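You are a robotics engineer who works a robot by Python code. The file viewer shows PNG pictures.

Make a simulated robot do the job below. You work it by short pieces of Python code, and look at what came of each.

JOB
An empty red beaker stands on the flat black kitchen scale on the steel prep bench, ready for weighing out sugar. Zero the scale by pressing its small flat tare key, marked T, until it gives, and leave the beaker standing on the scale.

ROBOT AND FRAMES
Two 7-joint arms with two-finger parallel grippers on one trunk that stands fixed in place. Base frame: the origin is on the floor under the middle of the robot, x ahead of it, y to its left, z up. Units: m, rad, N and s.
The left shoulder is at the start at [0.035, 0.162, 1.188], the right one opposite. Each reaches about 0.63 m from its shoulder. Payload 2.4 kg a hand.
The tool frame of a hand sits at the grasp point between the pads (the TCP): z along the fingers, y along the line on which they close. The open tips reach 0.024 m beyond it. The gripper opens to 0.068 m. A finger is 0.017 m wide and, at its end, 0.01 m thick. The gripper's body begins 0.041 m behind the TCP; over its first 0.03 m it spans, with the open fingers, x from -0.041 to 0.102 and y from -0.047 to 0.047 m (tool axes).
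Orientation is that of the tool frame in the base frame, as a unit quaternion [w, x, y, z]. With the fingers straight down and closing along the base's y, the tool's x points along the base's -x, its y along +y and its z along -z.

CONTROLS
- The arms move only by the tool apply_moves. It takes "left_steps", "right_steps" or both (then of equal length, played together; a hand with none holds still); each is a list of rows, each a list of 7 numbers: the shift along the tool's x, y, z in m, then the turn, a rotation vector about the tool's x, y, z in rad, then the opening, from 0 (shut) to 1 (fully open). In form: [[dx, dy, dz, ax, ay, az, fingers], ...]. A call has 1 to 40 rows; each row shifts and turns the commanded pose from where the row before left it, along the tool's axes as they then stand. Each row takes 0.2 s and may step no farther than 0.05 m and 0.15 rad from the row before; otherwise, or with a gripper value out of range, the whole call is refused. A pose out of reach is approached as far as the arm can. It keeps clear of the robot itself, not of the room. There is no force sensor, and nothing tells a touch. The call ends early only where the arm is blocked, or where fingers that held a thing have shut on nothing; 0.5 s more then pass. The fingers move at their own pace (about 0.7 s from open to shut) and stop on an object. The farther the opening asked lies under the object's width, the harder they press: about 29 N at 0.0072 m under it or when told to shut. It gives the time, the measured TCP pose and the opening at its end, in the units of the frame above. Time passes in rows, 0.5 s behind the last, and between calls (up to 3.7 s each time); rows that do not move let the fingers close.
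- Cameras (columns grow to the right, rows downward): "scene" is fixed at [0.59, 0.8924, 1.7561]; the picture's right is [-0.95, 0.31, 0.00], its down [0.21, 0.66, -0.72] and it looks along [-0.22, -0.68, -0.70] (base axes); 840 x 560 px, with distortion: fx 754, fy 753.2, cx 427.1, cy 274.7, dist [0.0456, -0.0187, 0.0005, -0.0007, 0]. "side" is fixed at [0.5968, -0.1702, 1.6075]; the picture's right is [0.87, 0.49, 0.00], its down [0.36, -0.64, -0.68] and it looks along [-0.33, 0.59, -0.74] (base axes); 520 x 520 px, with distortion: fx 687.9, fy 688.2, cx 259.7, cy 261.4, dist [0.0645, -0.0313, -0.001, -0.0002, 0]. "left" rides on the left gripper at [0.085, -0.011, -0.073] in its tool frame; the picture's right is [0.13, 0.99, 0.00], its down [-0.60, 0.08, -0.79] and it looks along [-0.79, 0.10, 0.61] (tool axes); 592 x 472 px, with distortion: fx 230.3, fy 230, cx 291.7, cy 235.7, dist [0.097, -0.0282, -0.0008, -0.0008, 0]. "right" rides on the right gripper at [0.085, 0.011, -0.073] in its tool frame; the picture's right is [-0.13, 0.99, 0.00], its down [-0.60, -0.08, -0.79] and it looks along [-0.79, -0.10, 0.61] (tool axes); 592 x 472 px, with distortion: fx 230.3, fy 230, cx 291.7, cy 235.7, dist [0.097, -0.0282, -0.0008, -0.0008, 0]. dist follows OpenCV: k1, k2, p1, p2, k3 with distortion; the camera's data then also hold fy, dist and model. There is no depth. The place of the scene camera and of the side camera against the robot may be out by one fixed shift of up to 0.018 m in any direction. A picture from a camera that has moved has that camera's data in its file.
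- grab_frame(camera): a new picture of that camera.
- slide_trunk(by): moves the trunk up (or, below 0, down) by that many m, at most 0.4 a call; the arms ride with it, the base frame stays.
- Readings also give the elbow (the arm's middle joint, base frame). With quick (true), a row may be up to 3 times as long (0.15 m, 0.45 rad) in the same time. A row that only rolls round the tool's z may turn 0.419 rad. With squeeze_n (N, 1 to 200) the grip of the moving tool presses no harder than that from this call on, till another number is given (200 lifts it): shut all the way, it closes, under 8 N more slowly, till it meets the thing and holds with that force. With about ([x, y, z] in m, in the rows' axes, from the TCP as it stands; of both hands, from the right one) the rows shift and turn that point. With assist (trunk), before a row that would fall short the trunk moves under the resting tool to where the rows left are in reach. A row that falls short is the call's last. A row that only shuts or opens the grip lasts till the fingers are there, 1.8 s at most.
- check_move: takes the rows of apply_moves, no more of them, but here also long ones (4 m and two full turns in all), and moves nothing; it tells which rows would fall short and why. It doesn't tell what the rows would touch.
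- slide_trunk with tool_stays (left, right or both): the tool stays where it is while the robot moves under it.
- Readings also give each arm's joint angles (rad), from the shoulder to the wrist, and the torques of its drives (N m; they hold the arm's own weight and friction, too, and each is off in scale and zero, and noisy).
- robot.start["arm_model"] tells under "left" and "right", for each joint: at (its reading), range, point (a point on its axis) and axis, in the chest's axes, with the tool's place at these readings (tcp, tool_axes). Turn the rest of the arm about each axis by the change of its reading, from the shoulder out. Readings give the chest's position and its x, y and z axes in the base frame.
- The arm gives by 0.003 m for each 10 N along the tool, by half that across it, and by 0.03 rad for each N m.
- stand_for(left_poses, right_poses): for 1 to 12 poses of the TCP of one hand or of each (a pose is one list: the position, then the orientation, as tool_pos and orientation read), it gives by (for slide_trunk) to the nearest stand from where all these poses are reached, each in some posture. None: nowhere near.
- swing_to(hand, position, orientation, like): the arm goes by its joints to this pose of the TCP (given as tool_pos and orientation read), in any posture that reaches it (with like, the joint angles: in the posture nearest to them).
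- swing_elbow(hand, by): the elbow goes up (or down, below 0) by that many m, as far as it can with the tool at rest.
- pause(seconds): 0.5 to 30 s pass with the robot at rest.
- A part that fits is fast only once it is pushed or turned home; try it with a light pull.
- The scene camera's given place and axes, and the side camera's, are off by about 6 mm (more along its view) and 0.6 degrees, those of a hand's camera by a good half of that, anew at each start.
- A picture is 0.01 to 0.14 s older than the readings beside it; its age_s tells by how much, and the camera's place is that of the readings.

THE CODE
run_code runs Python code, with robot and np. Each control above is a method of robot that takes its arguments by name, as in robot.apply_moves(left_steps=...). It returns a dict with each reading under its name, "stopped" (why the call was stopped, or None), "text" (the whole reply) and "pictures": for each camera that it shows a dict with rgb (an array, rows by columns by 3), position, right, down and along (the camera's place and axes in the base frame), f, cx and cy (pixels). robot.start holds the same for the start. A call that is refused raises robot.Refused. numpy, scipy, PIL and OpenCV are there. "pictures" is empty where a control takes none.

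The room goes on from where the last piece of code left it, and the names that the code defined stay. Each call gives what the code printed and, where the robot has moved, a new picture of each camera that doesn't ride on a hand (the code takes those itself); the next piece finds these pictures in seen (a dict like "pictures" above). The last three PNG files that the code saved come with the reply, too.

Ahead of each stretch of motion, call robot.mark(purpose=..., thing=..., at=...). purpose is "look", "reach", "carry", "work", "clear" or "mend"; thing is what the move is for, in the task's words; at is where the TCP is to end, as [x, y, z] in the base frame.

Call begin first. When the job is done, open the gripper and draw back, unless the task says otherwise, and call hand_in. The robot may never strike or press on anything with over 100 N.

Request:
begin()

```text
The code runs in /workdir/runs/start0.
t: 0.0
left_tool_pos: [0.2842, 0.3237, 1.1522]
left_orientation: [-0.001, 0.0, 1.0, 0.0]
left_finger_gap: 0.0681
left_joint angles: [0.009, 1.995, 0.274, 1.843, 2.035, -1.644, 0.361]
left_joint torques: [4.07, 6.11, 3.12, -1.6, -0.01, 0.01, 0.1]
left_elbow: [0.0664, 0.378, 1.2915]
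right_tool_pos: [0.3277, 0.0121, 1.1602]
right_orientation: [0.0, 0.001, 1.0, 0.0]
right_finger_gap: 0.0682
right_joint angles: [1.911, 0.232, -1.339, 1.569, -1.293, 1.855, -1.731]
right_joint torques: [8.94, 1.01, 4.32, -0.62, -0.07, 0.04, 0.0]
right_elbow: [0.2653, -0.1914, 1.2598]
trunk travel left (down, up): [-0.402, 0.448]
chest position: [0.0199, 0.0025, 1.1889]
chest axes: [[0.9978, -0.0001, -0.0667], [0.0, 1.0, -0.002], [0.0667, 0.002, 0.9978]]
at 0 s; pictures: scene, side
```

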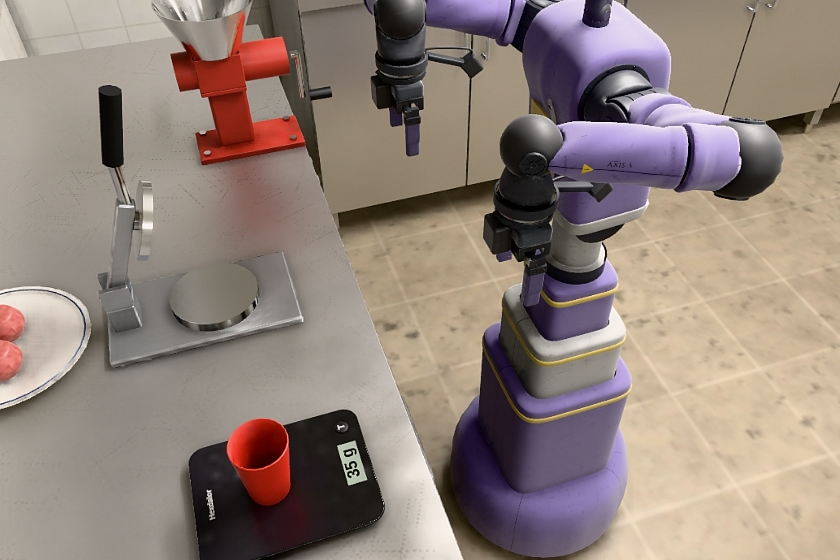

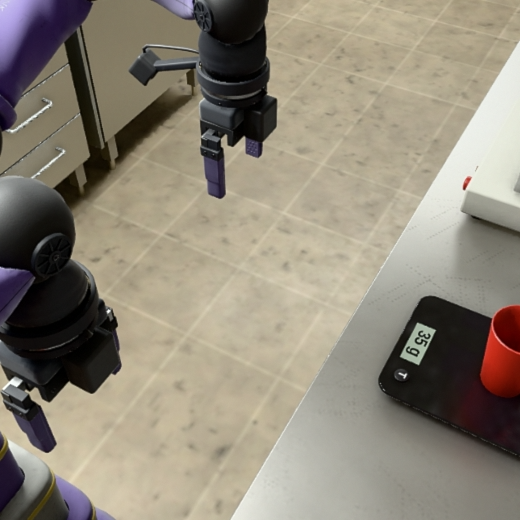

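```python
import cv2
from PIL import Image
P = robot.start['pictures']
print(P.keys())
for k,v in P.items():
    print(k,{a:(b if a!='rgb' else b.shape) for a,b in v.items()})
print(robot.start['arm_model'])
def crop(p,x0,y0,x1,y1,s,name):
    im=Image.fromarray(p['rgb'][y0:y1,x0:x1]).resize(((x1-x0)*s,(y1-y0)*s),Image.BICUBIC); im.save(name)
crop(P['scene'],300,395,400,495,8,'a.png')
crop(P['side'],365,310,465,410,8,'b.png')
```

```text
dict_keys(['scene', 'right', 'left', 'side'])
scene {'position': array([0.59  , 0.8924, 1.7561]), 'right': array([-0.9519,  0.3063,  0.    ]), 'down': array([ 0.2139,  0.6647, -0.7158]), 'along': array([-0.2193, -0.6814, -0.6983]), 'f': 754.0, 'cx': 427.1, 'cy': 274.7, 'fy': 753.2, 'dist': array([ 0.0456, -0.0187,  0.0005, -0.0007,  0.    ]), 'model': 'radial', 'age_s': 0.046, 'rgb': (560, 840, 3)}
right {'position': array([0.2417, 0.0238, 1.235 ]), 'right': array([ 0.129 ,  0.9917, -0.0014]), 'down': array([ 0.6044, -0.0775,  0.7929]), 'along': array([ 0.7861, -0.1032, -0.6094]), 'f': 230.3, 'cx': 291.7, 'cy': 235.7, 'fy': 230.0, 'dist': array([ 0.097 , -0.0282, -0.0008, -0.0008,  0.    ]), 'model': 'radial', 'age_s': 0.02, 'rgb': (472, 592, 3)}
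left {'position': array([0.1998, 0.3123, 1.2252]), 'right': array([-0.1294,  0.9916, -0.002 ]), 'down': array([0.6051, 0.0805, 0.792 ]), 'along': array([ 0.7855,  0.1013, -0.6104]), 'f': 230.3, 'cx': 291.7, 'cy': 235.7, 'fy': 230.0, 'dist': array([ 0.097 , -0.0282, -0.0008, -0.0008,  0.    ]), 'model': 'radial', 'age_s': 0.034, 'rgb': (472, 592, 3)}
side {'position': array([ 0.5968, -0.1702,  1.6075]), 'right': array([0.8726, 0.4884, 0.    ]), 'down': array([ 0.3593, -0.6418, -0.6775]), 'along': array([-0.3309,  0.5912, -0.7355]), 'f': 687.9, 'cx': 259.7, 'cy': 261.4, 'fy': 688.2, 'dist': array([ 0.0645, -0.0313, -0.001 , -0.0002,  0.    ]), 'model': 'radial', 'age_s': 0.036, 'rgb': (520, 520, 3)}
{'left': {'at': [0.00908, 1.99561, 0.27332, 1.84342, 2.03575, -1.64462, 0.36093], 'range': [[-1.15192, 2.96706], [-0.40143, 2.56563], [-2.56563, 2.56563], [0.03491, 2.51327], [-2.86234, 2.86234], [-2.00713, 2.00713], [-3.00197, 3.00197]], 'point': [[0.015, 0.0987, 0.0003], [0.015, 0.1598, 0.0004], [0.0146, 0.2252, 0.0301], [0.0388, 0.3747, 0.1062], [0.1108, 0.3719, 0.1282], [0.2498, 0.319, 0.1488], [0.2536, 0.3191, 0.094]], 'axis': [[0.0001, -1.0, -0.002], [0.9999, 0.0001, 0.0133], [0.0056, -0.9103, -0.4139], [0.2816, 0.3986, -0.8728], [-0.9256, 0.3526, -0.1376], [-0.3524, -0.9355, -0.0272], [-0.0697, -0.0027, 0.9976]], 'slides': [False, False, False, False, False, False, False], 'tcp': [0.2614, 0.3194, -0.0168], 'tool_axes': [[-0.9976, 0.0003, -0.0697], [0.0002, 1.0, 0.0027], [0.0697, 0.0027, -0.9976]]}, 'right': {'at': [1.91061, 0.23178, -1.33902, 1.56905, -1.29311, 1.85511, -1.73189], 'range': [[-1.15192, 2.96706], [-0.40143, 2.56563], [-2.56563, 2.56563], [0.03491, 2.51327], [-2.86234, 2.86234], [-2.00713, 2.00713], [-3.00197, 3.00197]], 'point': [[0.015, -0.1035, -0.0001],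 [0.015, -0.1646, -0.0002], [0.0808, -0.1812, 0.0233], [0.2377, -0.1949, 0.0859], [0.2712, -0.1341, 0.1152], [0.2914, 0.0079, 0.1594], [0.2952, 0.0081, 0.1045]], 'axis': [[0.0001, -1.0, -0.002], [0.3373, 0.0019, -0.9414], [0.9162, -0.2303, 0.3279], [-0.378, -0.2253, 0.898], [0.1346, 0.9463, 0.2941], [-0.9845, 0.1613, -0.0686], [0.0701, 0.0037, -0.9975]], 'slides': [False, False, False, False, False, False, False], 'tcp': [0.303, 0.0085, -0.0062], 'tool_axes': [[-0.9975, 0.001, -0.0701], [0.0007, 1.0, 0.0037], [0.0701, 0.0037, -0.9975]]}}
at 0 s; pictures: a.png, b.png
```

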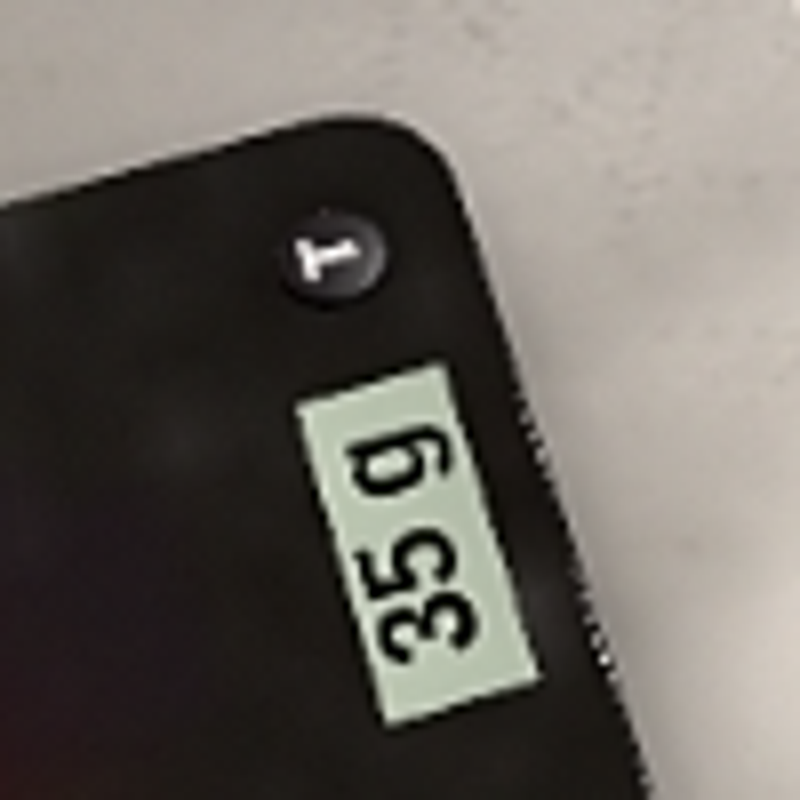

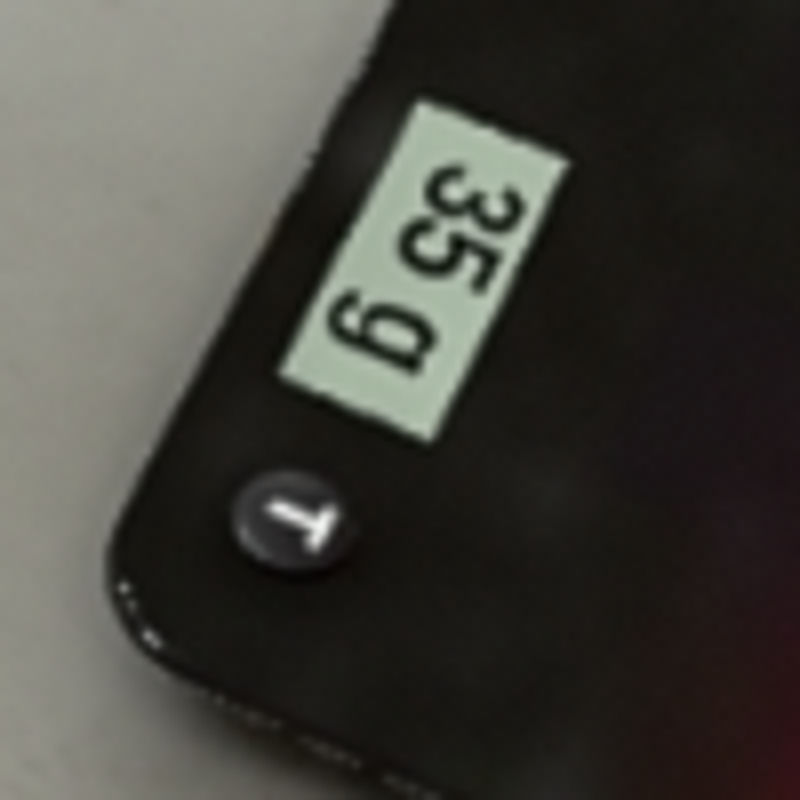

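```python
def K(p): return np.array([[p['f'],0,p['cx']],[0,p['fy'],p['cy']],[0,0,1.]])
def Rc(p): return np.array([p['right'],p['down'],p['along']]).T
def ray(p,uv):
    n=cv2.undistortPoints(np.array([[uv]],float),K(p),np.array(p['dist']))[0,0]
    d=Rc(p)@np.array([n[0],n[1],1]); return np.array(p['position']),d/np.linalg.norm(d)
def proj(p,X):
    c=Rc(p).T@(np.array(X)-p['position'])
    return cv2.projectPoints(c.reshape(1,3),np.zeros(3),np.zeros(3),K(p),np.array(p['dist']))[0].ravel()
def tri(rs):
    A=np.zeros((3,3));b=np.zeros(3)
    for o,d in rs:
        M=np.eye(3)-np.outer(d,d);A+=M;b+=M@o
    X=np.linalg.solve(A,b)
    return X,[np.linalg.norm(np.cross(X-o,d)) for o,d in rs]
def onz(p,uv,z):
    o,d=ray(p,uv);return o+d*(z-o[2])/d[2]
np.set_printoptions(precision=4,suppress=True)
def c2(x0,y0,s,u,v): return (x0+(u+.5)/s-.5,y0+(v+.5)/s-.5)
pairs={'T':((332,257),(292,520)),'d1':((444,363),(279,375)),'d2':((296,405),(433,442)),'d3':((387,726),(571,161)),'d4':((542,679),(418,98))}
F={}
for k,(a,b) in pairs.items():
    ua=c2(300,395,8,*a);ub=c2(365,310,8,*b)
    X,e=tri([ray(P['scene'],ua),ray(P['side'],ub)]);F[k]=X
    print(k,X,e,proj(P['left'],X),proj(P['right'],X))
Image.fromarray(P['left']['rgb']).resize((1184,944),Image.BICUBIC).save('a.png')
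Image.fromarray(P['right']['rgb']).resize((1184,944),Image.BICUBIC).save('b.png')
```

```text
T [0.5212 0.3099 0.9139] [np.float64(0.0008721089410668306), np.float64(0.0008721089410668293)] [269.0715 208.4307] [493.5879 167.5987]
d1 [0.5091 0.3345 0.9123] [np.float64(0.00013181006286354773), np.float64(0.00013181006286358017)] [282.51   204.5723] [516.1109 158.1516]
d2 [0.5336 0.3346 0.912 ] [np.float64(0.00023496513031073018), np.float64(0.00023496513031074945)] [281.3662 213.3414] [506.1592 171.3572]
d3 [0.5335 0.3954 0.9118] [np.float64(0.00021529110363572828), np.float64(0.00021529110363572234)] [311.5855 215.9257] [550.6314 166.2647]
d4 [0.5085 0.3951 0.9121] [np.float64(9.51800191526439e-05), np.float64(9.51800191525535e-05)] [314.0661 207.2718] [563.1785 152.306 ]
at 0 s; pictures: a.png, b.png
```

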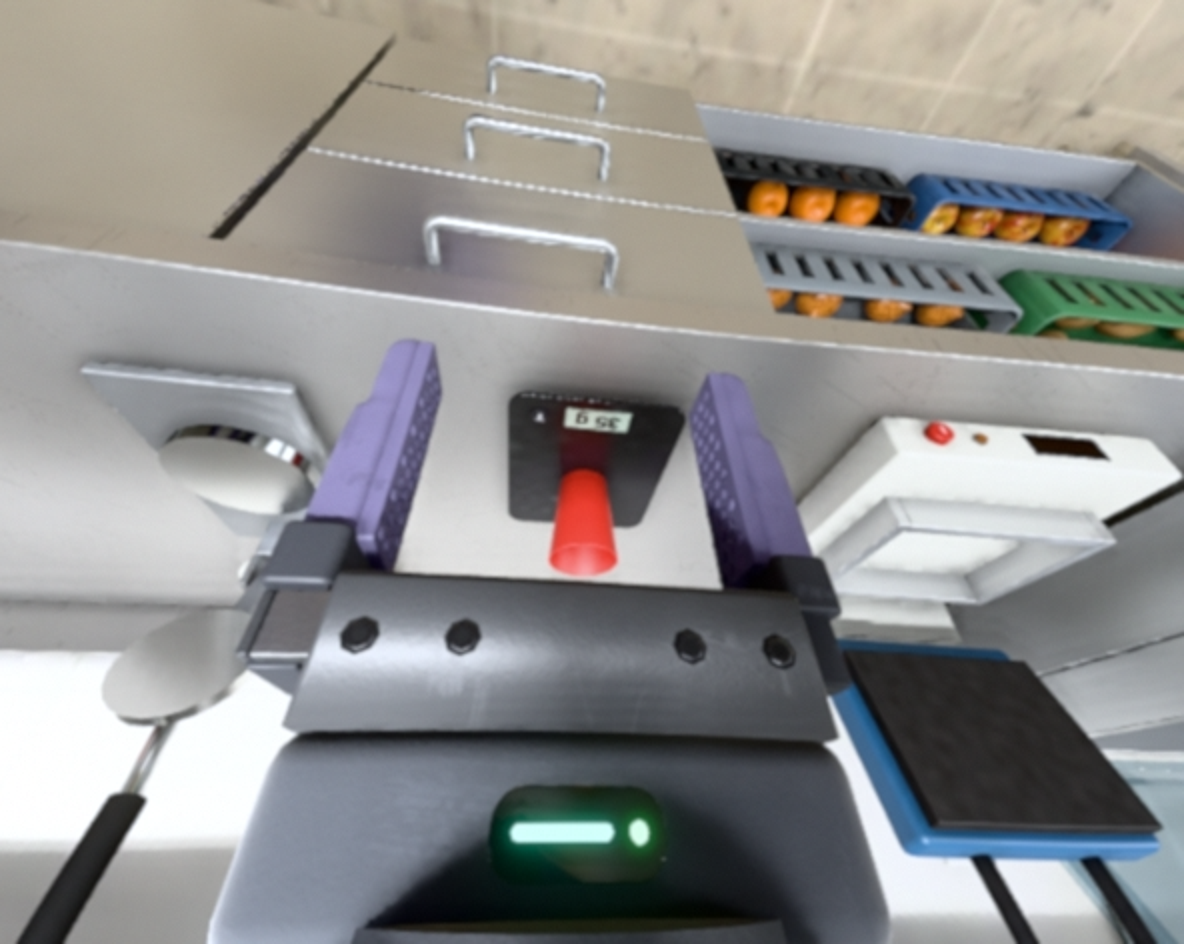

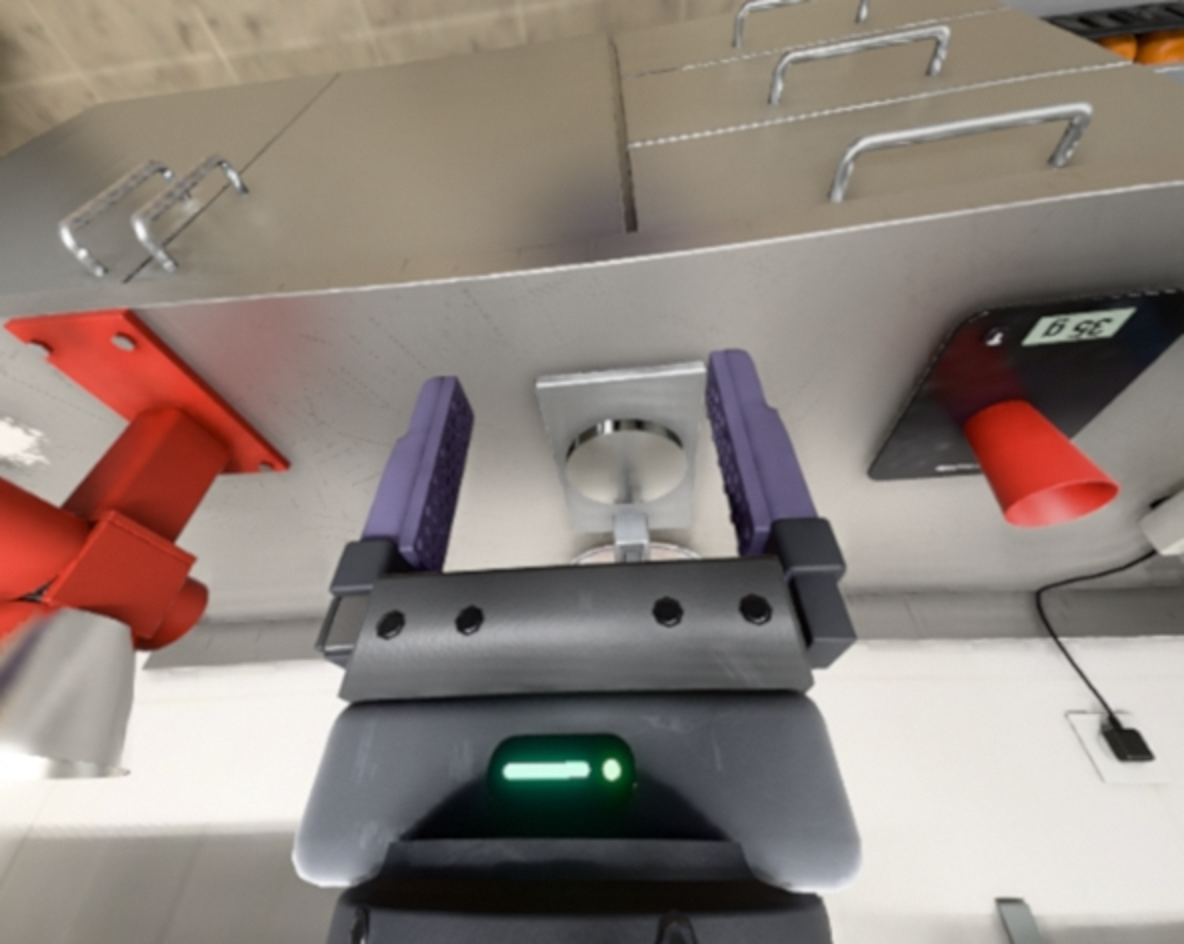

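```python
crop(P['left'],250,185,350,295,8,'a.png')
crop(P['right'],470,135,580,275,7,'b.png')
crop(P['scene'],175,395,395,560,5,'c.png')
```

```text
at 0 s; pictures: a.png, b.png, c.png
```

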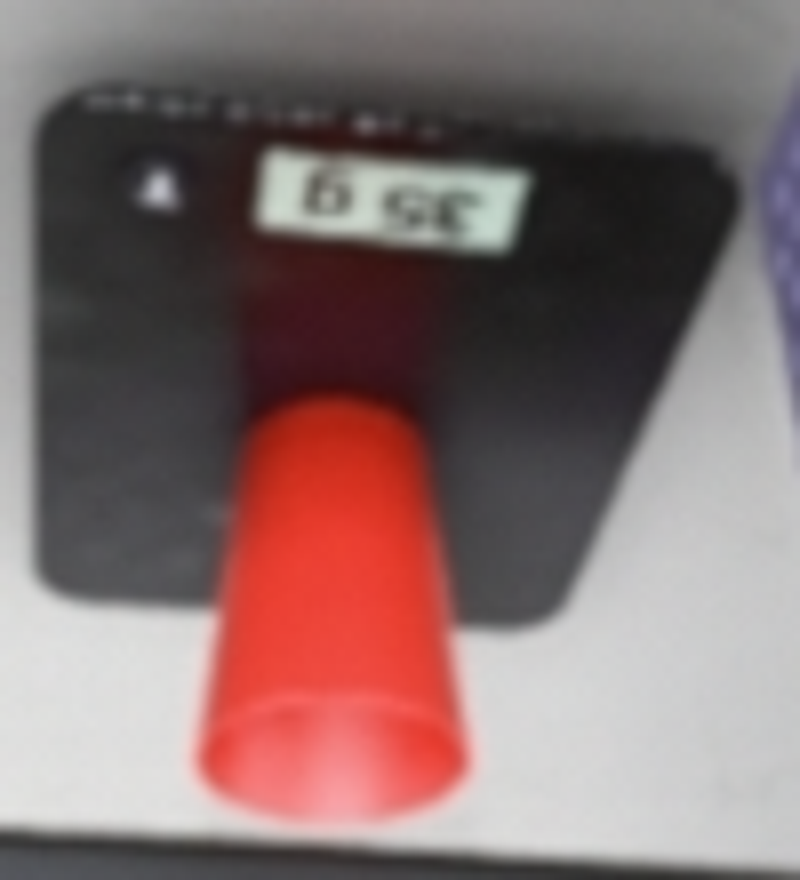

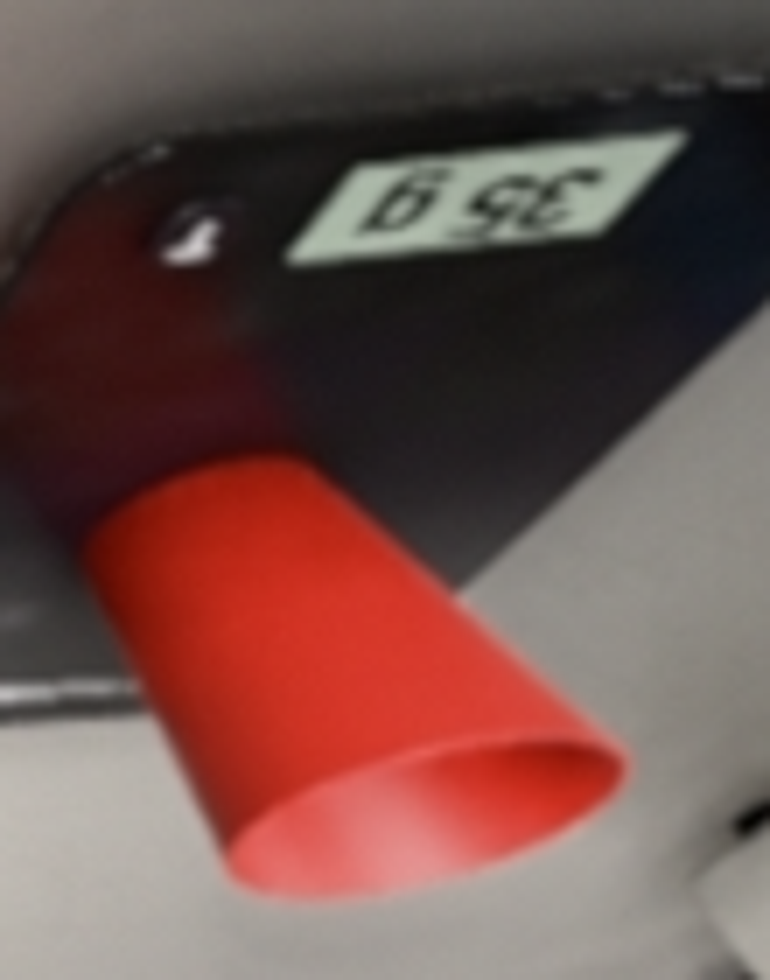

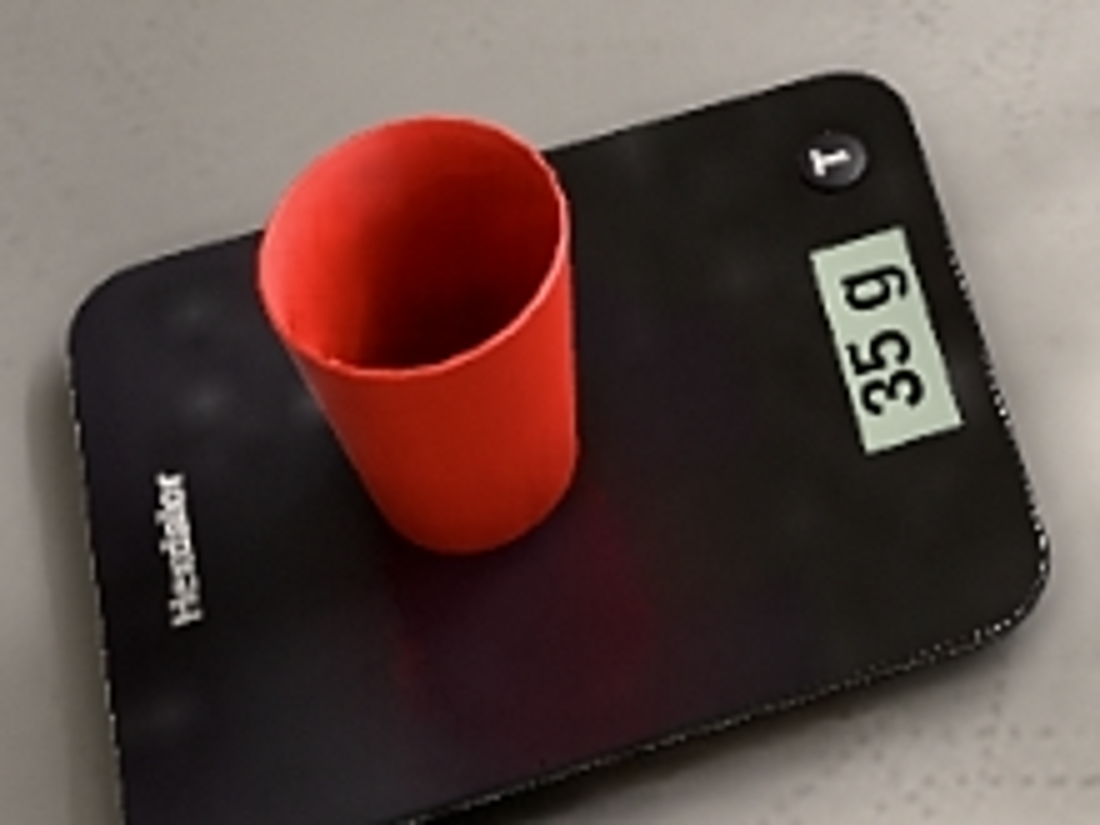

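```python
from scipy.spatial.transform import Rotation as Rot
hp={'T':((157,184),(196,238)),'d1':((264,148),(356,163)),'d2':((254,231),(284,266)),'d3':((511,254),(604,233)),'d4':((533,171),(692,129))}
for k,(a,b) in hp.items():
    ua=c2(250,185,8,*a);ub=c2(470,135,7,*b)
    X,e=tri([ray(P['left'],ua),ray(P['right'],ub)])
    print(k,X,np.array(e),X-F[k])
X,e=tri([ray(P['left'],c2(250,185,8,333,760)),ray(P['right'],c2(470,135,7,428,817))]);print('rim',X,e)
X,e=tri([ray(P['left'],c2(250,185,8,333,760)),ray(P['scene'],c2(175,395,5,414,247))]);print('rim',X,e)
print(onz(P['scene'],c2(175,395,5,258,275),X[2]),onz(P['scene'],c2(175,395,5,570,220),X[2]))
print('base',onz(P['scene'],c2(175,395,5,470,465),0.912))
print('key dia',onz(P['side'],c2(365,310,8,232,510),0.914),onz(P['side'],c2(365,310,8,352,530),0.914))
q=[0,0,1,0]
print(robot.stand_for(left_poses=[[0.515,0.31,0.93]+q,[0.515,0.31,1.0]+q]))
print(robot.check_move(left_steps=[[-0.23,-0.014,0.16,0,0,0,0],[0,0,0.065,0,0,0,0]]))
```

```text
T [0.5164 0.3103 0.9193] [0.0022 0.0022] [-0.0048  0.0004  0.0054]
d1 [0.503  0.3342 0.9171] [0.0019 0.0019] [-0.006  -0.0003  0.0048]
d2 [0.5291 0.3344 0.9186] [0.0015 0.0015] [-0.0046 -0.0003  0.0066]
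d3 [0.5318 0.3986 0.9162] [0.0016 0.0016] [-0.0017  0.0032  0.0044]
d4 [0.5058 0.3986 0.9144] [0.0025 0.0025] [-0.0027  0.0034  0.0022]
rim [0.62   0.3657 1.0115] [np.float64(0.0006854563572414364), np.float64(0.0006854563572416472)]
rim [0.6266 0.367  1.007 ] [np.float64(0.0005526287590723319), np.float64(0.0005526287590721627)]
[0.6612 0.364  1.007 ] [0.591  0.3715 1.007 ]
base [0.6272 0.3681 0.912 ]
key dia [0.5119 0.3072 0.914 ] [0.5286 0.3126 0.914 ]
{'stopped': None, 'text': 'by: None', 'by': None, 'pictures': {}}
{'stopped': None, 'text': 'left hand would fall short: row 1, 2 (row 1: joint 1, 2 at its end (1 is at the shoulder); short by 0.069 m and 0.0 rad; no clear posture reaches the last pose from here; with assist the robot looks for a place from which the rows are in reach)', 'left hand would fall short': 'row 1, 2 (row 1: joint 1, 2 at its end (1 is at the shoulder); short by 0.069 m and 0.0 rad; no clear posture reaches the last pose from here; with assist the robot looks for a place from which the rows are in reach)', 'pictures': {}}
at 0 s; pictures: scene, side
```

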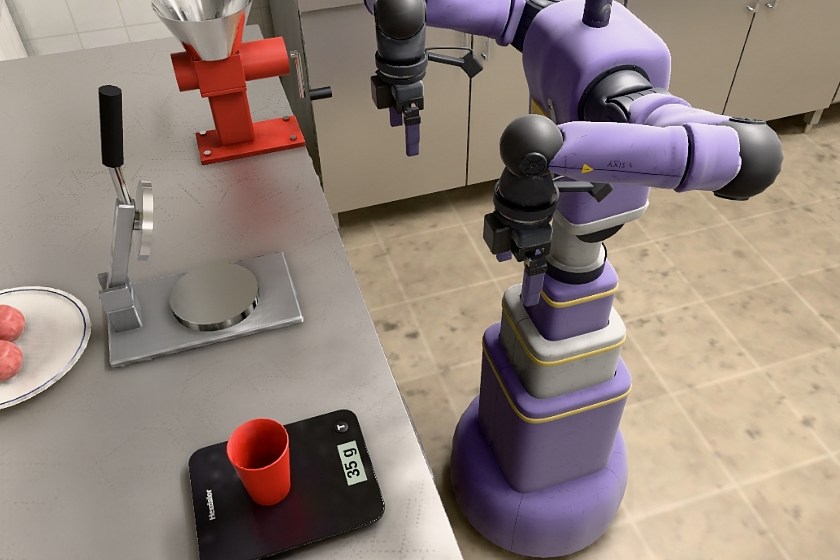

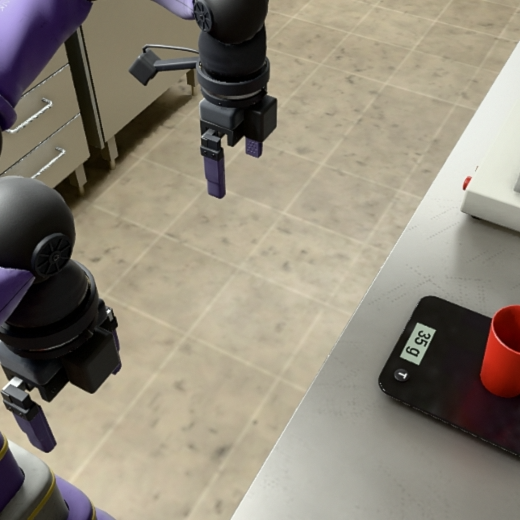

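```python
def q2R(q): return Rot.from_quat([q[1],q[2],q[3],q[0]])
def R2q(R):
    x,y,z,w=R.as_quat(); return [float(w),float(x),float(y),float(z)]
R0=q2R([0,0,1,0])
def lean(a,az):
    a,az=np.radians(a),np.radians(az)
    return Rot.from_rotvec(a*np.array([np.sin(az),-np.cos(az),0]))*R0
def rows_from(poses,p0,Rs,g):
    rows=[];p=np.array(p0,float);R=Rs
    for i,(pp,RR) in enumerate(poses):
        gg=g[i] if hasattr(g,'__len__') else g
        rows.append([float(v) for v in list(R.inv().apply(pp-p))+list((R.inv()*RR).as_rotvec())+[gg]])
        p=np.array(pp);R=RR
    return rows
print({k:v for k,v in robot.start.items() if k not in('pictures','arm_model','text')})
p0=np.array(robot.start['left_tool_pos']);Rs=q2R(robot.start['left_orientation'])
key=np.array([0.518,0.310,0.916])
for a in (15,20,25,30):
  for az in (0,17,35):
    R=lean(a,az);z=R.apply([0,0,1])
    tcp=key-R.apply([0.005,0,0.024])
    r=robot.check_move(left_steps=rows_from([(tcp+[0,0,0.05],R),(tcp-[0,0,0.008],R)],p0,Rs,0))
    print(a,az,z,r['text'][:200])
for uv in [(463,558),(400,395),(340,235)]: print('edge',onz(P['scene'],uv,0.895))
for uv in [(232,518),(370,290),(518,42)]: print('edge',onz(P['side'],uv,0.895))
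crop(P['side'],185,110,285,210,9,'a.png')
crop(P['side'],0,370,100,470,9,'b.png')
crop(P['left'],140,155,430,305,4,'c.png')
```

```text
{'stopped': None, 't': 0.0, 'left_tool_pos': [0.2842, 0.3237, 1.1522], 'left_orientation': [-0.001, 0.0, 1.0, 0.0], 'left_finger_gap': 0.0681, 'left_joint angles': [0.009, 1.995, 0.274, 1.843, 2.035, -1.644, 0.361], 'left_joint torques': [4.07, 6.11, 3.12, -1.6, -0.01, 0.01, 0.1], 'left_elbow': [0.0664, 0.378, 1.2915], 'right_tool_pos': [0.3277, 0.0121, 1.1602], 'right_orientation': [0.0, 0.001, 1.0, 0.0], 'right_finger_gap': 0.0682, 'right_joint angles': [1.911, 0.232, -1.339, 1.569, -1.293, 1.855, -1.731], 'right_joint torques': [8.94, 1.01, 4.32, -0.62, -0.07, 0.04, 0.0], 'right_elbow': [0.2653, -0.1914, 1.2598], 'trunk travel left (down, up)': [-0.402, 0.448], 'chest position': [0.0199, 0.0025, 1.1889], 'chest axes': [[0.9978, -0.0001, -0.0667], [0.0, 1.0, -0.002], [0.0667, 0.002, 0.9978]]}
15 0 [ 0.2588  0.     -0.9659] left hand would fall short: row 1, 2 (row 1: joint 1, 2 at its end (1 is at the shoulder); short by 0.032 m and 0.035 rad; the last pose is in reach with the trunk moved by -0.05 m; with assist the ro
15 17 [ 0.2475  0.0757 -0.9659] left hand would fall short: row 1, 2 (row 1: joint 1, 2 at its end (1 is at the shoulder); short by 0.033 m and 0.035 rad; the last pose is in reach with the trunk moved by -0.05 m; with assist the ro
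15 35 [ 0.212   0.1485 -0.9659] left hand would fall short: row 1, 2 (row 1: joint 1, 2 at its end (1 is at the shoulder); short by 0.04 m and 0.035 rad; the last pose is in reach with the trunk moved by -0.05 m; with assist the rob
20 0 [ 0.342   0.     -0.9397] left hand would fall short: row 1, 2 (row 1: joint 1, 2 at its end (1 is at the shoulder); short by 0.017 m and 0.017 rad; another posture of the arm reaches the last pose; with assist the robot looks
20 17 [ 0.3271  0.1    -0.9397] left hand would fall short: row 1, 2 (row 1: joint 1, 2 at its end (1 is at the shoulder); short by 0.018 m and 0.017 rad; another posture of the arm reaches the last pose; with assist the robot looks
20 35 [ 0.2802  0.1962 -0.9397] left hand would fall short: row 1, 2 (row 1: joint 1, 2 at its end (1 is at the shoulder); short by 0.028 m and 0.035 rad; another posture of the arm reaches the last pose; with assist the robot looks
25 0 [ 0.4226  0.     -0.9063] left hand would fall short: row 2 (row 2: joint 1, 2 at its end (1 is at the shoulder); short by 0.059 m and 0.0 rad; another posture of the arm reaches the last pose; with assist the robot looks for 
25 17 [ 0.4042  0.1236 -0.9063] left hand would fall short: row 1, 2 (row 1: joint 1, 2 at its end (1 is at the shoulder); short by 0.005 m and 0.0 rad; another posture of the arm reaches the last pose; with assist the robot looks f
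25 35 [ 0.3462  0.2424 -0.9063] left hand would fall short: row 1, 2 (row 1: joint 1, 2 at its end (1 is at the shoulder); short by 0.017 m and 0.017 rad; another posture of the arm reaches the last pose; with assist the robot looks
30 0 [ 0.5    0.    -0.866] left hand would fall short: row 2 (row 2: joint 1, 2 at its end (1 is at the shoulder); short by 0.042 m and 0.0 rad; another posture of the arm reaches the last pose; with assist the robot looks for 
30 17 [ 0.4782  0.1462 -0.866 ] left hand would fall short: row 2 (row 2: joint 1, 2 at its end (1 is at the shoulder); short by 0.046 m and 0.0 rad; another posture of the arm reaches the last pose; with assist the robot looks for 
30 35 [ 0.4096  0.2868 -0.866 ] left hand would fall short: row 1, 2 (row 1: joint 1, 2 at its end (1 is at the shoulder); short by 0.009 m and 0.017 rad; another posture of the arm reaches the last pose; with assist the robot looks
edge [0.4255 0.5193 0.895 ]
edge [0.4299 0.2709 0.895 ]
edge [ 0.4327 -0.0875  0.895 ]
edge [0.4287 0.0712 0.895 ]
edge [0.4323 0.4295 0.895 ]
edge [0.4324 1.1573 0.895 ]
at 0 s; pictures: scene, side, a.png, b.png, c.png
```

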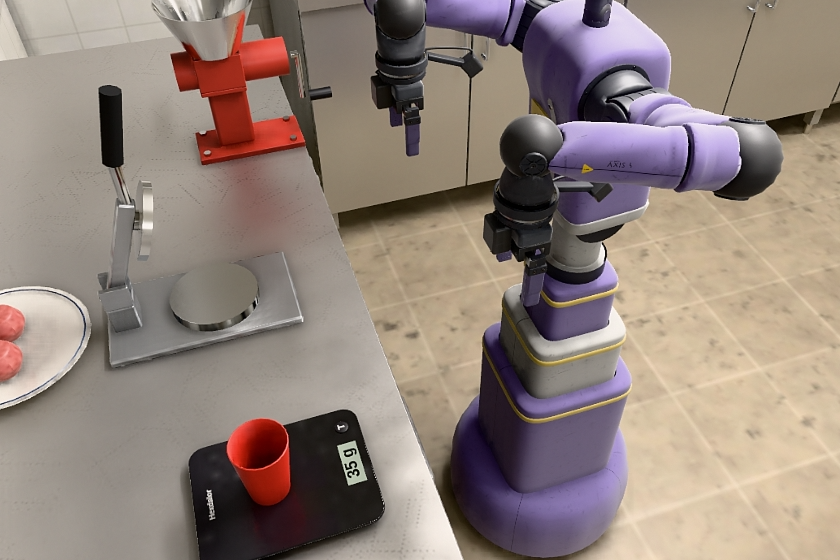

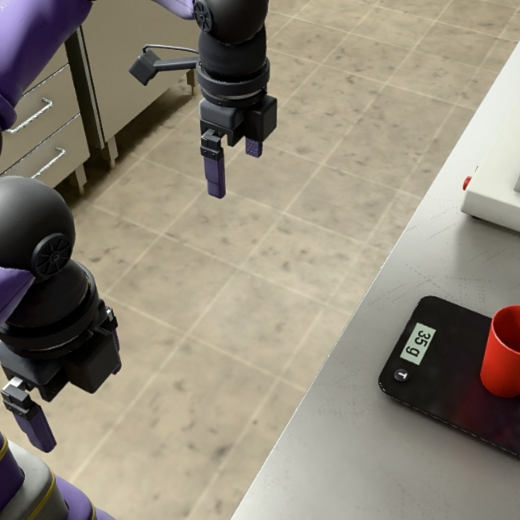

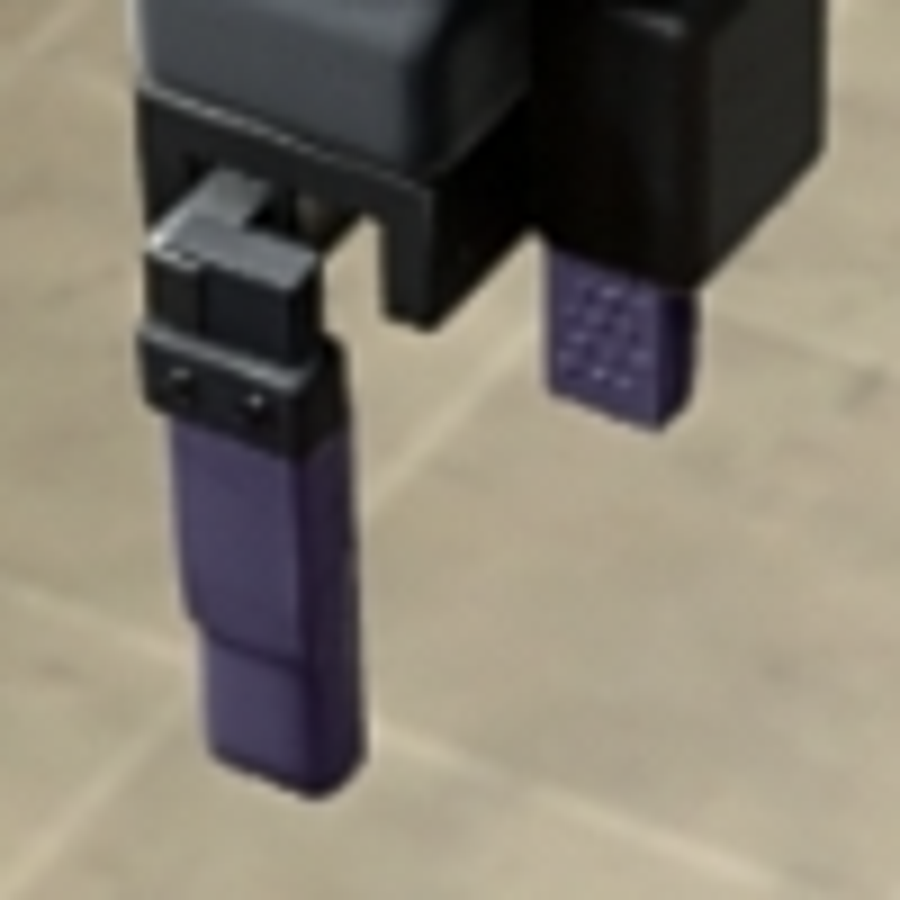

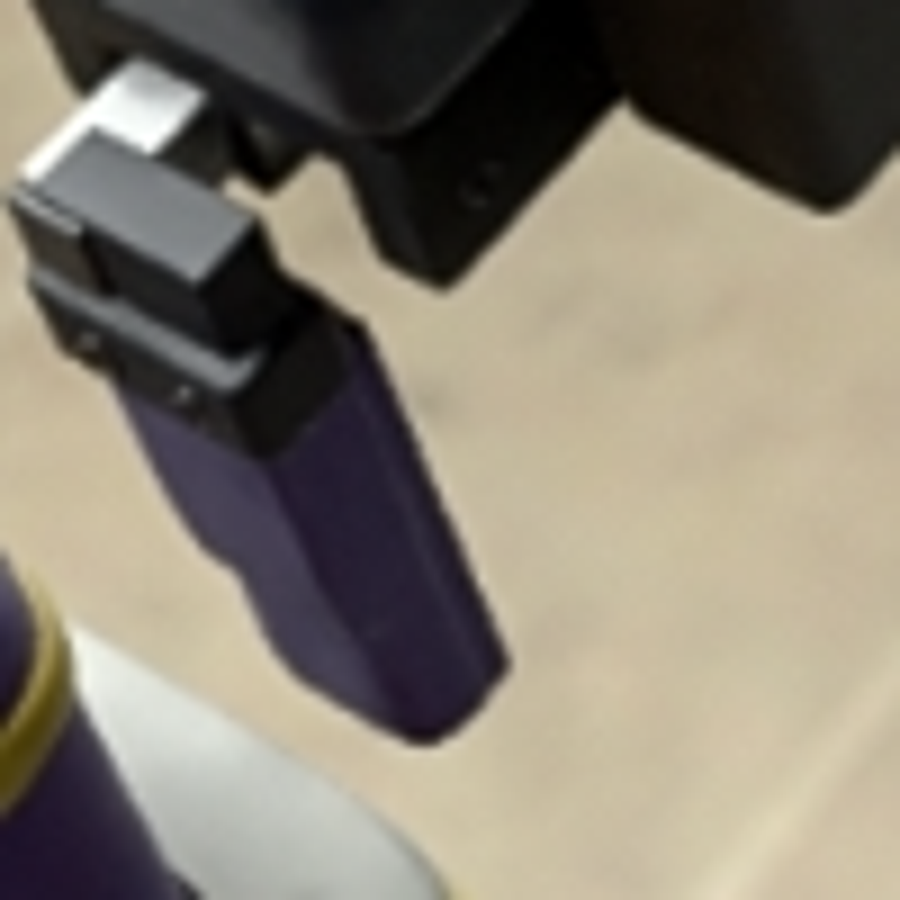

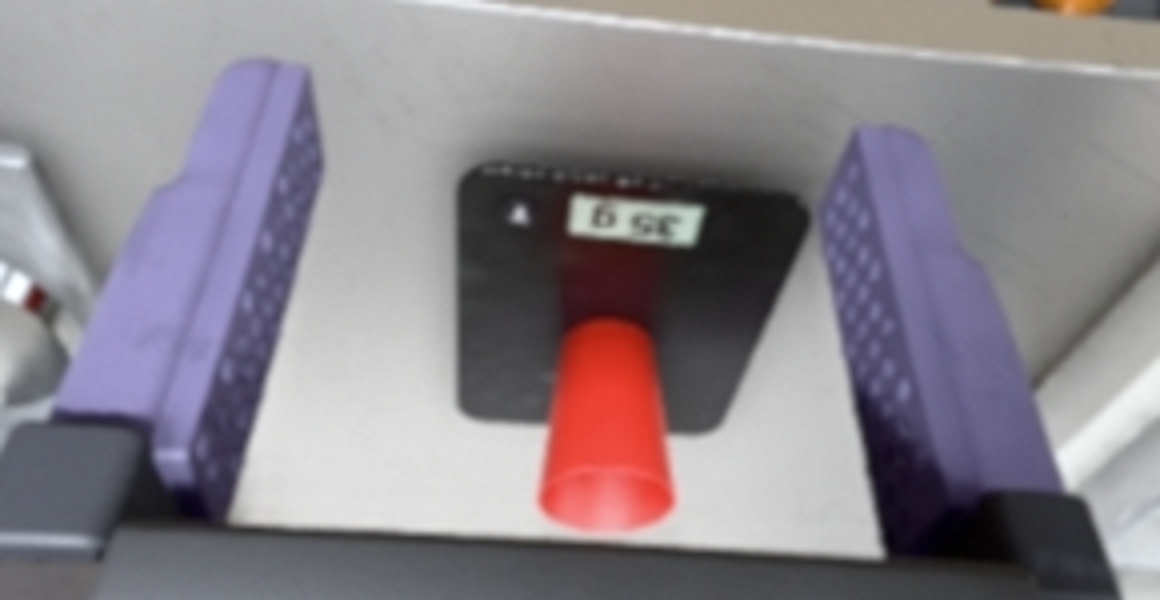

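```python
for dz in (0.08,0.12,0.15,0.18):
  for a in (12,15,20,25):
    R=lean(a,0)
    tcp=key-R.apply([0.007,0,0.024])+[0,0,dz]
    out=[]
    for ex in (0,0.015):
        r=robot.check_move(left_steps=rows_from([(tcp+[ex-0.005,0,0.04],R),(tcp+[ex,0,-0.008],R)],p0,Rs,0))
        out.append(r['text'][:110])
    print(dz,a,out)
```

```text
0.08 12 ['left hand would fall short: row 1, 2 (row 1: joint 1, 2 at its end (1 is at the shoulder); short by 0.022 m an', 'left hand would fall short: row 1, 2 (row 1: joint 1, 2 at its end (1 is at the shoulder); short by 0.04 m and']
0.08 15 ['left hand would fall short: row 1, 2 (row 1: joint 1, 2 at its end (1 is at the shoulder); short by 0.01 m and', 'left hand would fall short: row 1, 2 (row 1: joint 1, 2 at its end (1 is at the shoulder); short by 0.029 m an']
0.08 20 ['left hand would fall short: row 2 (row 2: joint 1, 2 at its end (1 is at the shoulder); short by 0.018 m and 0', 'left hand would fall short: row 1, 2 (row 1: joint 1, 2 at its end (1 is at the shoulder); short by 0.01 m and']
0.08 25 ['every row is in reach', 'left hand would fall short: row 2 (row 2: joint 1, 2 at its end (1 is at the shoulder); short by 0.023 m and 0']
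0.12 12 ['left hand would fall short: row 1, 2 (row 1: joint 1, 2 at its end (1 is at the shoulder); short by 0.022 m an', 'left hand would fall short: row 1, 2 (row 1: joint 1, 2 at its end (1 is at the shoulder); short by 0.04 m and']
0.12 15 ['left hand would fall short: row 1, 2 (row 1: joint 1, 2 at its end (1 is at the shoulder); short by 0.01 m and', 'left hand would fall short: row 1, 2 (row 1: joint 1, 2 at its end (1 is at the shoulder); short by 0.029 m an']
0.12 20 ['every row is in reach', 'left hand would fall short: row 1, 2 (row 1: joint 1, 2 at its end (1 is at the shoulder); short by 0.009 m an']
0.12 25 ['every row is in reach', 'every row is in reach']
0.15 12 ['left hand would fall short: row 1, 2 (row 1: joint 2 at its end (1 is at the shoulder); short by 0.029 m and 0', 'left hand would fall short: row 1, 2 (row 1: joint 1, 2 at its end (1 is at the shoulder); short by 0.045 m an']
0.15 15 ['left hand would fall short: row 1, 2 (row 1: joint 1, 2 at its end (1 is at the shoulder); short by 0.017 m an', 'left hand would fall short: row 1, 2 (row 1: joint 1, 2 at its end (1 is at the shoulder); short by 0.034 m an']
0.15 20 ['every row is in reach', 'left hand would fall short: row 1, 2 (row 1: joint 1, 2 at its end (1 is at the shoulder); short by 0.013 m an']
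0.15 25 ['every row is in reach', 'every row is in reach']
0.18 12 ['left hand would fall short: row 1, 2 (row 1: joint 2 at its end (1 is at the shoulder); short by 0.039 m and 0', 'left hand would fall short: row 1, 2 (row 1: joint 2 at its end (1 is at the shoulder); short by 0.057 m and 0']
0.18 15 ['left hand would fall short: row 1, 2 (row 1: joint 2 at its end (1 is at the shoulder); short by 0.028 m and 0', 'left hand would fall short: row 1, 2 (row 1: joint 2 at its end (1 is at the shoulder); short by 0.044 m and 0']
0.18 20 ['every row is in reach', 'left hand would fall short: row 1, 2 (row 1: joint 1, 2 at its end (1 is at the shoulder); short by 0.022 m an']
0.18 25 ['every row is in reach', 'every row is in reach']
at 0 s; pictures: scene, side
```

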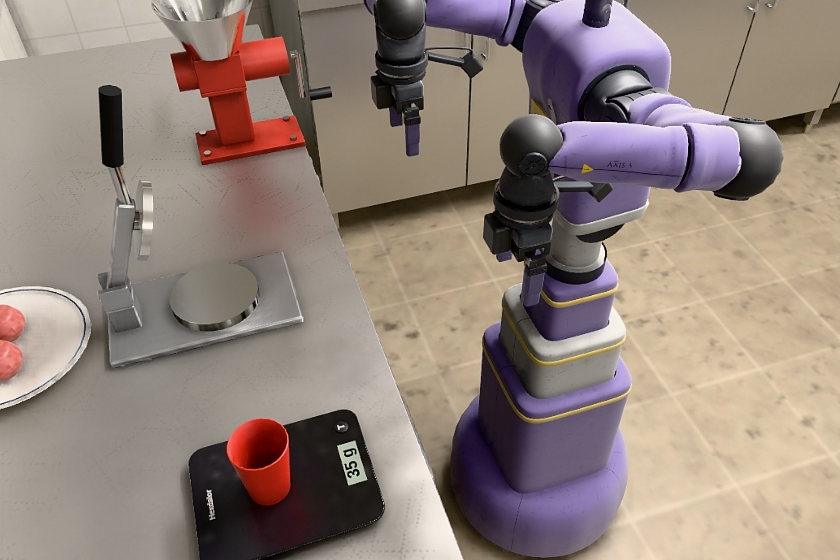

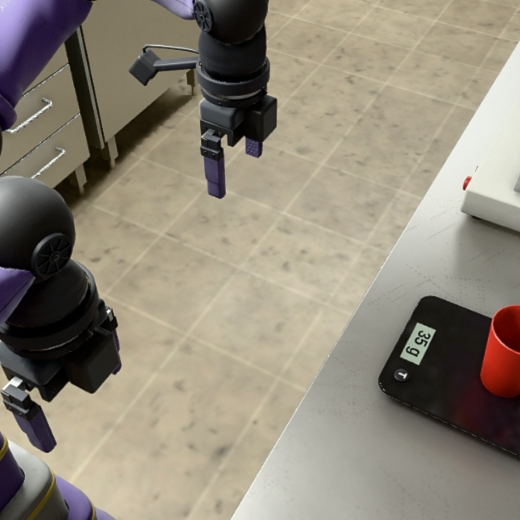

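```python
from scipy.optimize import least_squares
M=robot.start['arm_model']['left']
at=np.array(M['at']);rng=np.array(M['range']);pts=np.array(M['point']);axs=np.array(M['axis'])
Cp=np.array(robot.start['chest position']);Ca=np.array(robot.start['chest axes']).T
def fk(qj,Cp=Cp,Ca=Ca):
    R=np.eye(3);t=np.zeros(3);J=[];A=[]
    for i in range(7):
        J.append(Cp+Ca@(R@pts[i]+t));A.append(Ca@R@axs[i])
        Ri=Rot.from_rotvec(axs[i]/np.linalg.norm(axs[i])*(qj[i]-at[i])).as_matrix()
        t=t+R@(pts[i]-Ri@pts[i]);R=R@Ri
    return Cp+Ca@(R@M['tcp']+t),Rot.from_matrix(Ca@R@np.array(M['tool_axes']).T),np.array(J),np.array(A)
print(fk(at)[0],R2q(fk(at)[1]))
def ik(p,R,q0,Cp=Cp,w=0.002):
    def f(q):
        a,b,_,_=fk(q,Cp);return np.r_[a-p,0.2*(b.inv()*R).as_rotvec(),w*(q-q0)]
    s=least_squares(f,np.clip(q0,rng[:,0]+.01,rng[:,1]-.01),bounds=(rng[:,0],rng[:,1]));return s.x,np.linalg.norm(s.fun[:6])
for a in (22,25,28):
    R=lean(a,0);tcp=key-R.apply([0.007,0,0.024])
    qa,e=ik(tcp,R,at,Cp-[0,0,0.14]);print('A',a,qa,e,fk(qa,Cp-[0,0,0.14])[2][3])
    for seed in ([1.3,0.9,1.3,1.0,1.5,-1.2,1.0],[1.3,0.9,-1.0,1.0,1.5,-1.2,1.0]):
        qb,e=ik(tcp+[-0.01,0,0.04],R,np.array(seed));print('B',a,qb,e,fk(qb)[2][3])
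        if a==25:
            for s in np.linspace(0,1,6):
                p,Rr,J,_=fk(at+(qb-at)*s);print('   ',p,Rr.apply([0,0,1]),J[3])
    print(' corner of body',tcp+R.apply([0.102,0,-0.041]),'cam',tcp+R.apply([0.085,0,-0.073]))
```

```text
[0.2796 0.3218 1.1541] [0.0015034179666103757, 0.00015999066860826355, 0.9999987977002255, 0.0003445801898526188]
A 22 [-1.0933  2.5502  0.6781  0.7722  2.2958 -1.0271 -0.0418] 0.00014831313374561315 [0.2333 0.2821 1.1131]
B 22 [ 1.0612  0.494  -0.2573  0.8964  0.5509 -1.48   -0.1218] 4.963514299037113e-05 [0.2284 0.2699 1.0935]
B 22 [ 1.3544  0.7557 -1.2283  0.8963  1.2774 -1.1773  0.1165] 4.777437321161764e-05 [0.2211 0.3084 1.1439]
 corner of body [0.4056 0.31   0.9407] cam [0.4093 0.31   0.9767]
A 25 [-1.0442  2.4988  0.6621  0.9019  2.2432 -0.9314  0.0181] 0.00010772471700110138 [0.224  0.2929 1.1196]
B 25 [ 0.9981  0.5239 -0.2544  0.9966  0.5815 -1.4538 -0.0894] 4.081631656566804e-05 [0.2194 0.2763 1.0835]
    [0.2796 0.3218 1.1541] [ 0.003   0.0007 -1.    ] [0.0657 0.3774 1.2915]
    [0.3091 0.3908 1.1347] [ 0.2536 -0.0397 -0.9665] [0.0554 0.399  1.2268]
    [0.3398 0.4332 1.0883] [ 0.388  -0.047  -0.9204] [0.0721 0.3986 1.1615]
    [0.3845 0.4331 1.0313] [ 0.432  -0.0505 -0.9005] [0.1123 0.3764 1.1098]
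    [0.443  0.3883 0.989 ] [ 0.4273 -0.0451 -0.903 ] [0.166  0.3343 1.0823]
    [0.5042 0.31   0.9807] [ 0.4227 -0.0001 -0.9063] [0.2194 0.2763 1.0835]
B 25 [ 1.3239  0.8089 -1.2226  0.9966  1.2564 -1.1248  0.1694] 3.4503486094186636e-05 [0.212  0.3184 1.1408]
    [0.2796 0.3218 1.1541] [ 0.003   0.0007 -1.    ] [0.0657 0.3774 1.2915]
    [0.2999 0.3814 1.1157] [ 0.1811 -0.1229 -0.9758] [0.0514 0.3975 1.2364]
    [0.3303 0.4064 1.0555] [ 0.2821 -0.1906 -0.9403] [0.0663 0.4009 1.1812]
    [0.378  0.3925 0.9983] [ 0.3209 -0.2062 -0.9244] [0.106  0.3874 1.1411]
    [0.4384 0.3534 0.9683] [ 0.3461 -0.1482 -0.9264] [0.1595 0.3589 1.1266]
    [0.5042 0.31   0.9807] [ 0.4227  0.0001 -0.9063] [0.212  0.3184 1.1408]
 corner of body [0.4044 0.31   0.9348] cam [0.4063 0.31   0.9709]
A 28 [-1.0037  2.455   0.6449  1.0091  2.1882 -0.8437  0.0752] 8.420742918493802e-05 [0.2157 0.3018 1.1239]
B 28 [ 0.9392  0.5493 -0.2461  1.0823  0.6033 -1.4198 -0.0622] 3.5374363085223736e-05 [0.2106 0.2818 1.0748]
B 28 [ 1.2941  0.8554 -1.2175  1.0823  1.2315 -1.0695  0.2177] 2.627807868705311e-05 [0.2035 0.3268 1.1381]
 corner of body [0.4036 0.31   0.9288] cam [0.4036 0.31   0.965 ]
at 0 s; pictures: none, as the robot has not moved
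```

```python
Rp=lean(25,0)
tcp_press=key-Rp.apply([0.0075,0,0.024])
hov=tcp_press+[-0.012,0,0.055]
qb,e=ik(hov,Rp,np.array([1.2,0.7,-0.8,1.0,1.0,-1.3,0.05]));print(hov,qb,e)
for s in np.linspace(0,1,9):
    p,Rr,J,_=fk(at+(qb-at)*s);print('   ',p,p+Rr.apply([0.102,0,-0.041]))
robot.mark(purpose='reach',thing='tare key of the scale',at=[float(v) for v in hov])
r1=robot.swing_to(hand='left',position=[float(v) for v in hov],orientation=R2q(Rp),like=[float(v) for v in qb])
print(r1['text'])
g1=robot.grab_frame(camera='left');L1=g1['pictures']['left']
print({a:b for a,b in L1.items() if a!='rgb'})
Image.fromarray(L1['rgb']).resize((1184,944),Image.BICUBIC).save('a.png')
print(proj(L1,key))
```

```text
[0.5027 0.31   0.9959] [ 1.1664  0.7439 -0.7944  1.0322  0.9989 -1.3184  0.107 ] 5.295158213729863e-06
    [0.2796 0.3218 1.1541] [0.1775 0.3218 1.1948]
    [0.2936 0.3631 1.1394] [0.1877 0.3527 1.167 ]
    [0.3081 0.395  1.114 ] [0.2014 0.3759 1.1325]
    [0.3271 0.4133 1.0812] [0.2208 0.3885 1.0942]
    [0.3527 0.4164 1.0465] [0.2465 0.3894 1.0562]
    [0.385  0.4046 1.0161] [0.2782 0.3794 1.0231]
    [0.4225 0.3804 0.9952] [0.3144 0.3606 0.9992]
    [0.4625 0.3476 0.9877] [0.3532 0.3364 0.9874]
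    [0.5027 0.31   0.9959] [0.3929 0.31   0.99  ]
t: 2.5
left_tool_pos: [0.5058, 0.3118, 0.9941]
left_orientation: [0.215, 0.0, 0.977, -0.001]
left_finger_gap: 0.0681
left_joint angles: [1.148, 0.757, -0.768, 1.077, 0.988, -1.342, 0.122]
left_joint torques: [9.06, 1.84, 2.67, 1.46, -0.14, 0.44, 0.07]
left_elbow: [0.2103, 0.3142, 1.1201]
right_tool_pos: [0.3275, 0.0123, 1.1603]
right_orientation: [-0.001, 0.0, 1.0, -0.001]
right_finger_gap: 0.0682
right_joint angles: [1.915, 0.23, -1.337, 1.573, -1.288, 1.859, -1.726]
right_joint torques: [8.39, 1.47, 4.36, -0.43, -0.08, 0.01, -0.04]
right_elbow: [0.2653, -0.1914, 1.2598]
trunk travel left (down, up): [-0.402, 0.448]
chest position: [0.0219, 0.0027, 1.1874]
chest axes: [[0.9977, -0.0002, -0.0682], [0.0, 1.0, -0.0019], [0.0682, 0.0019, 0.9977]]
{'position': array([0.3975, 0.3   , 1.0254]), 'right': array([-0.1166,  0.9918, -0.0541]), 'down': array([0.2158, 0.0785, 0.9733]), 'along': array([ 0.9695,  0.1018, -0.2231]), 'f': 230.3, 'cx': 291.7, 'cy': 235.7, 'fy': 230.0, 'dist': array([ 0.097 , -0.0282, -0.0008, -0.0008,  0.    ]), 'model': 'radial', 'age_s': 0.021}
[294.6166 103.1143]
at 3 s; pictures: scene, side, a.png
```

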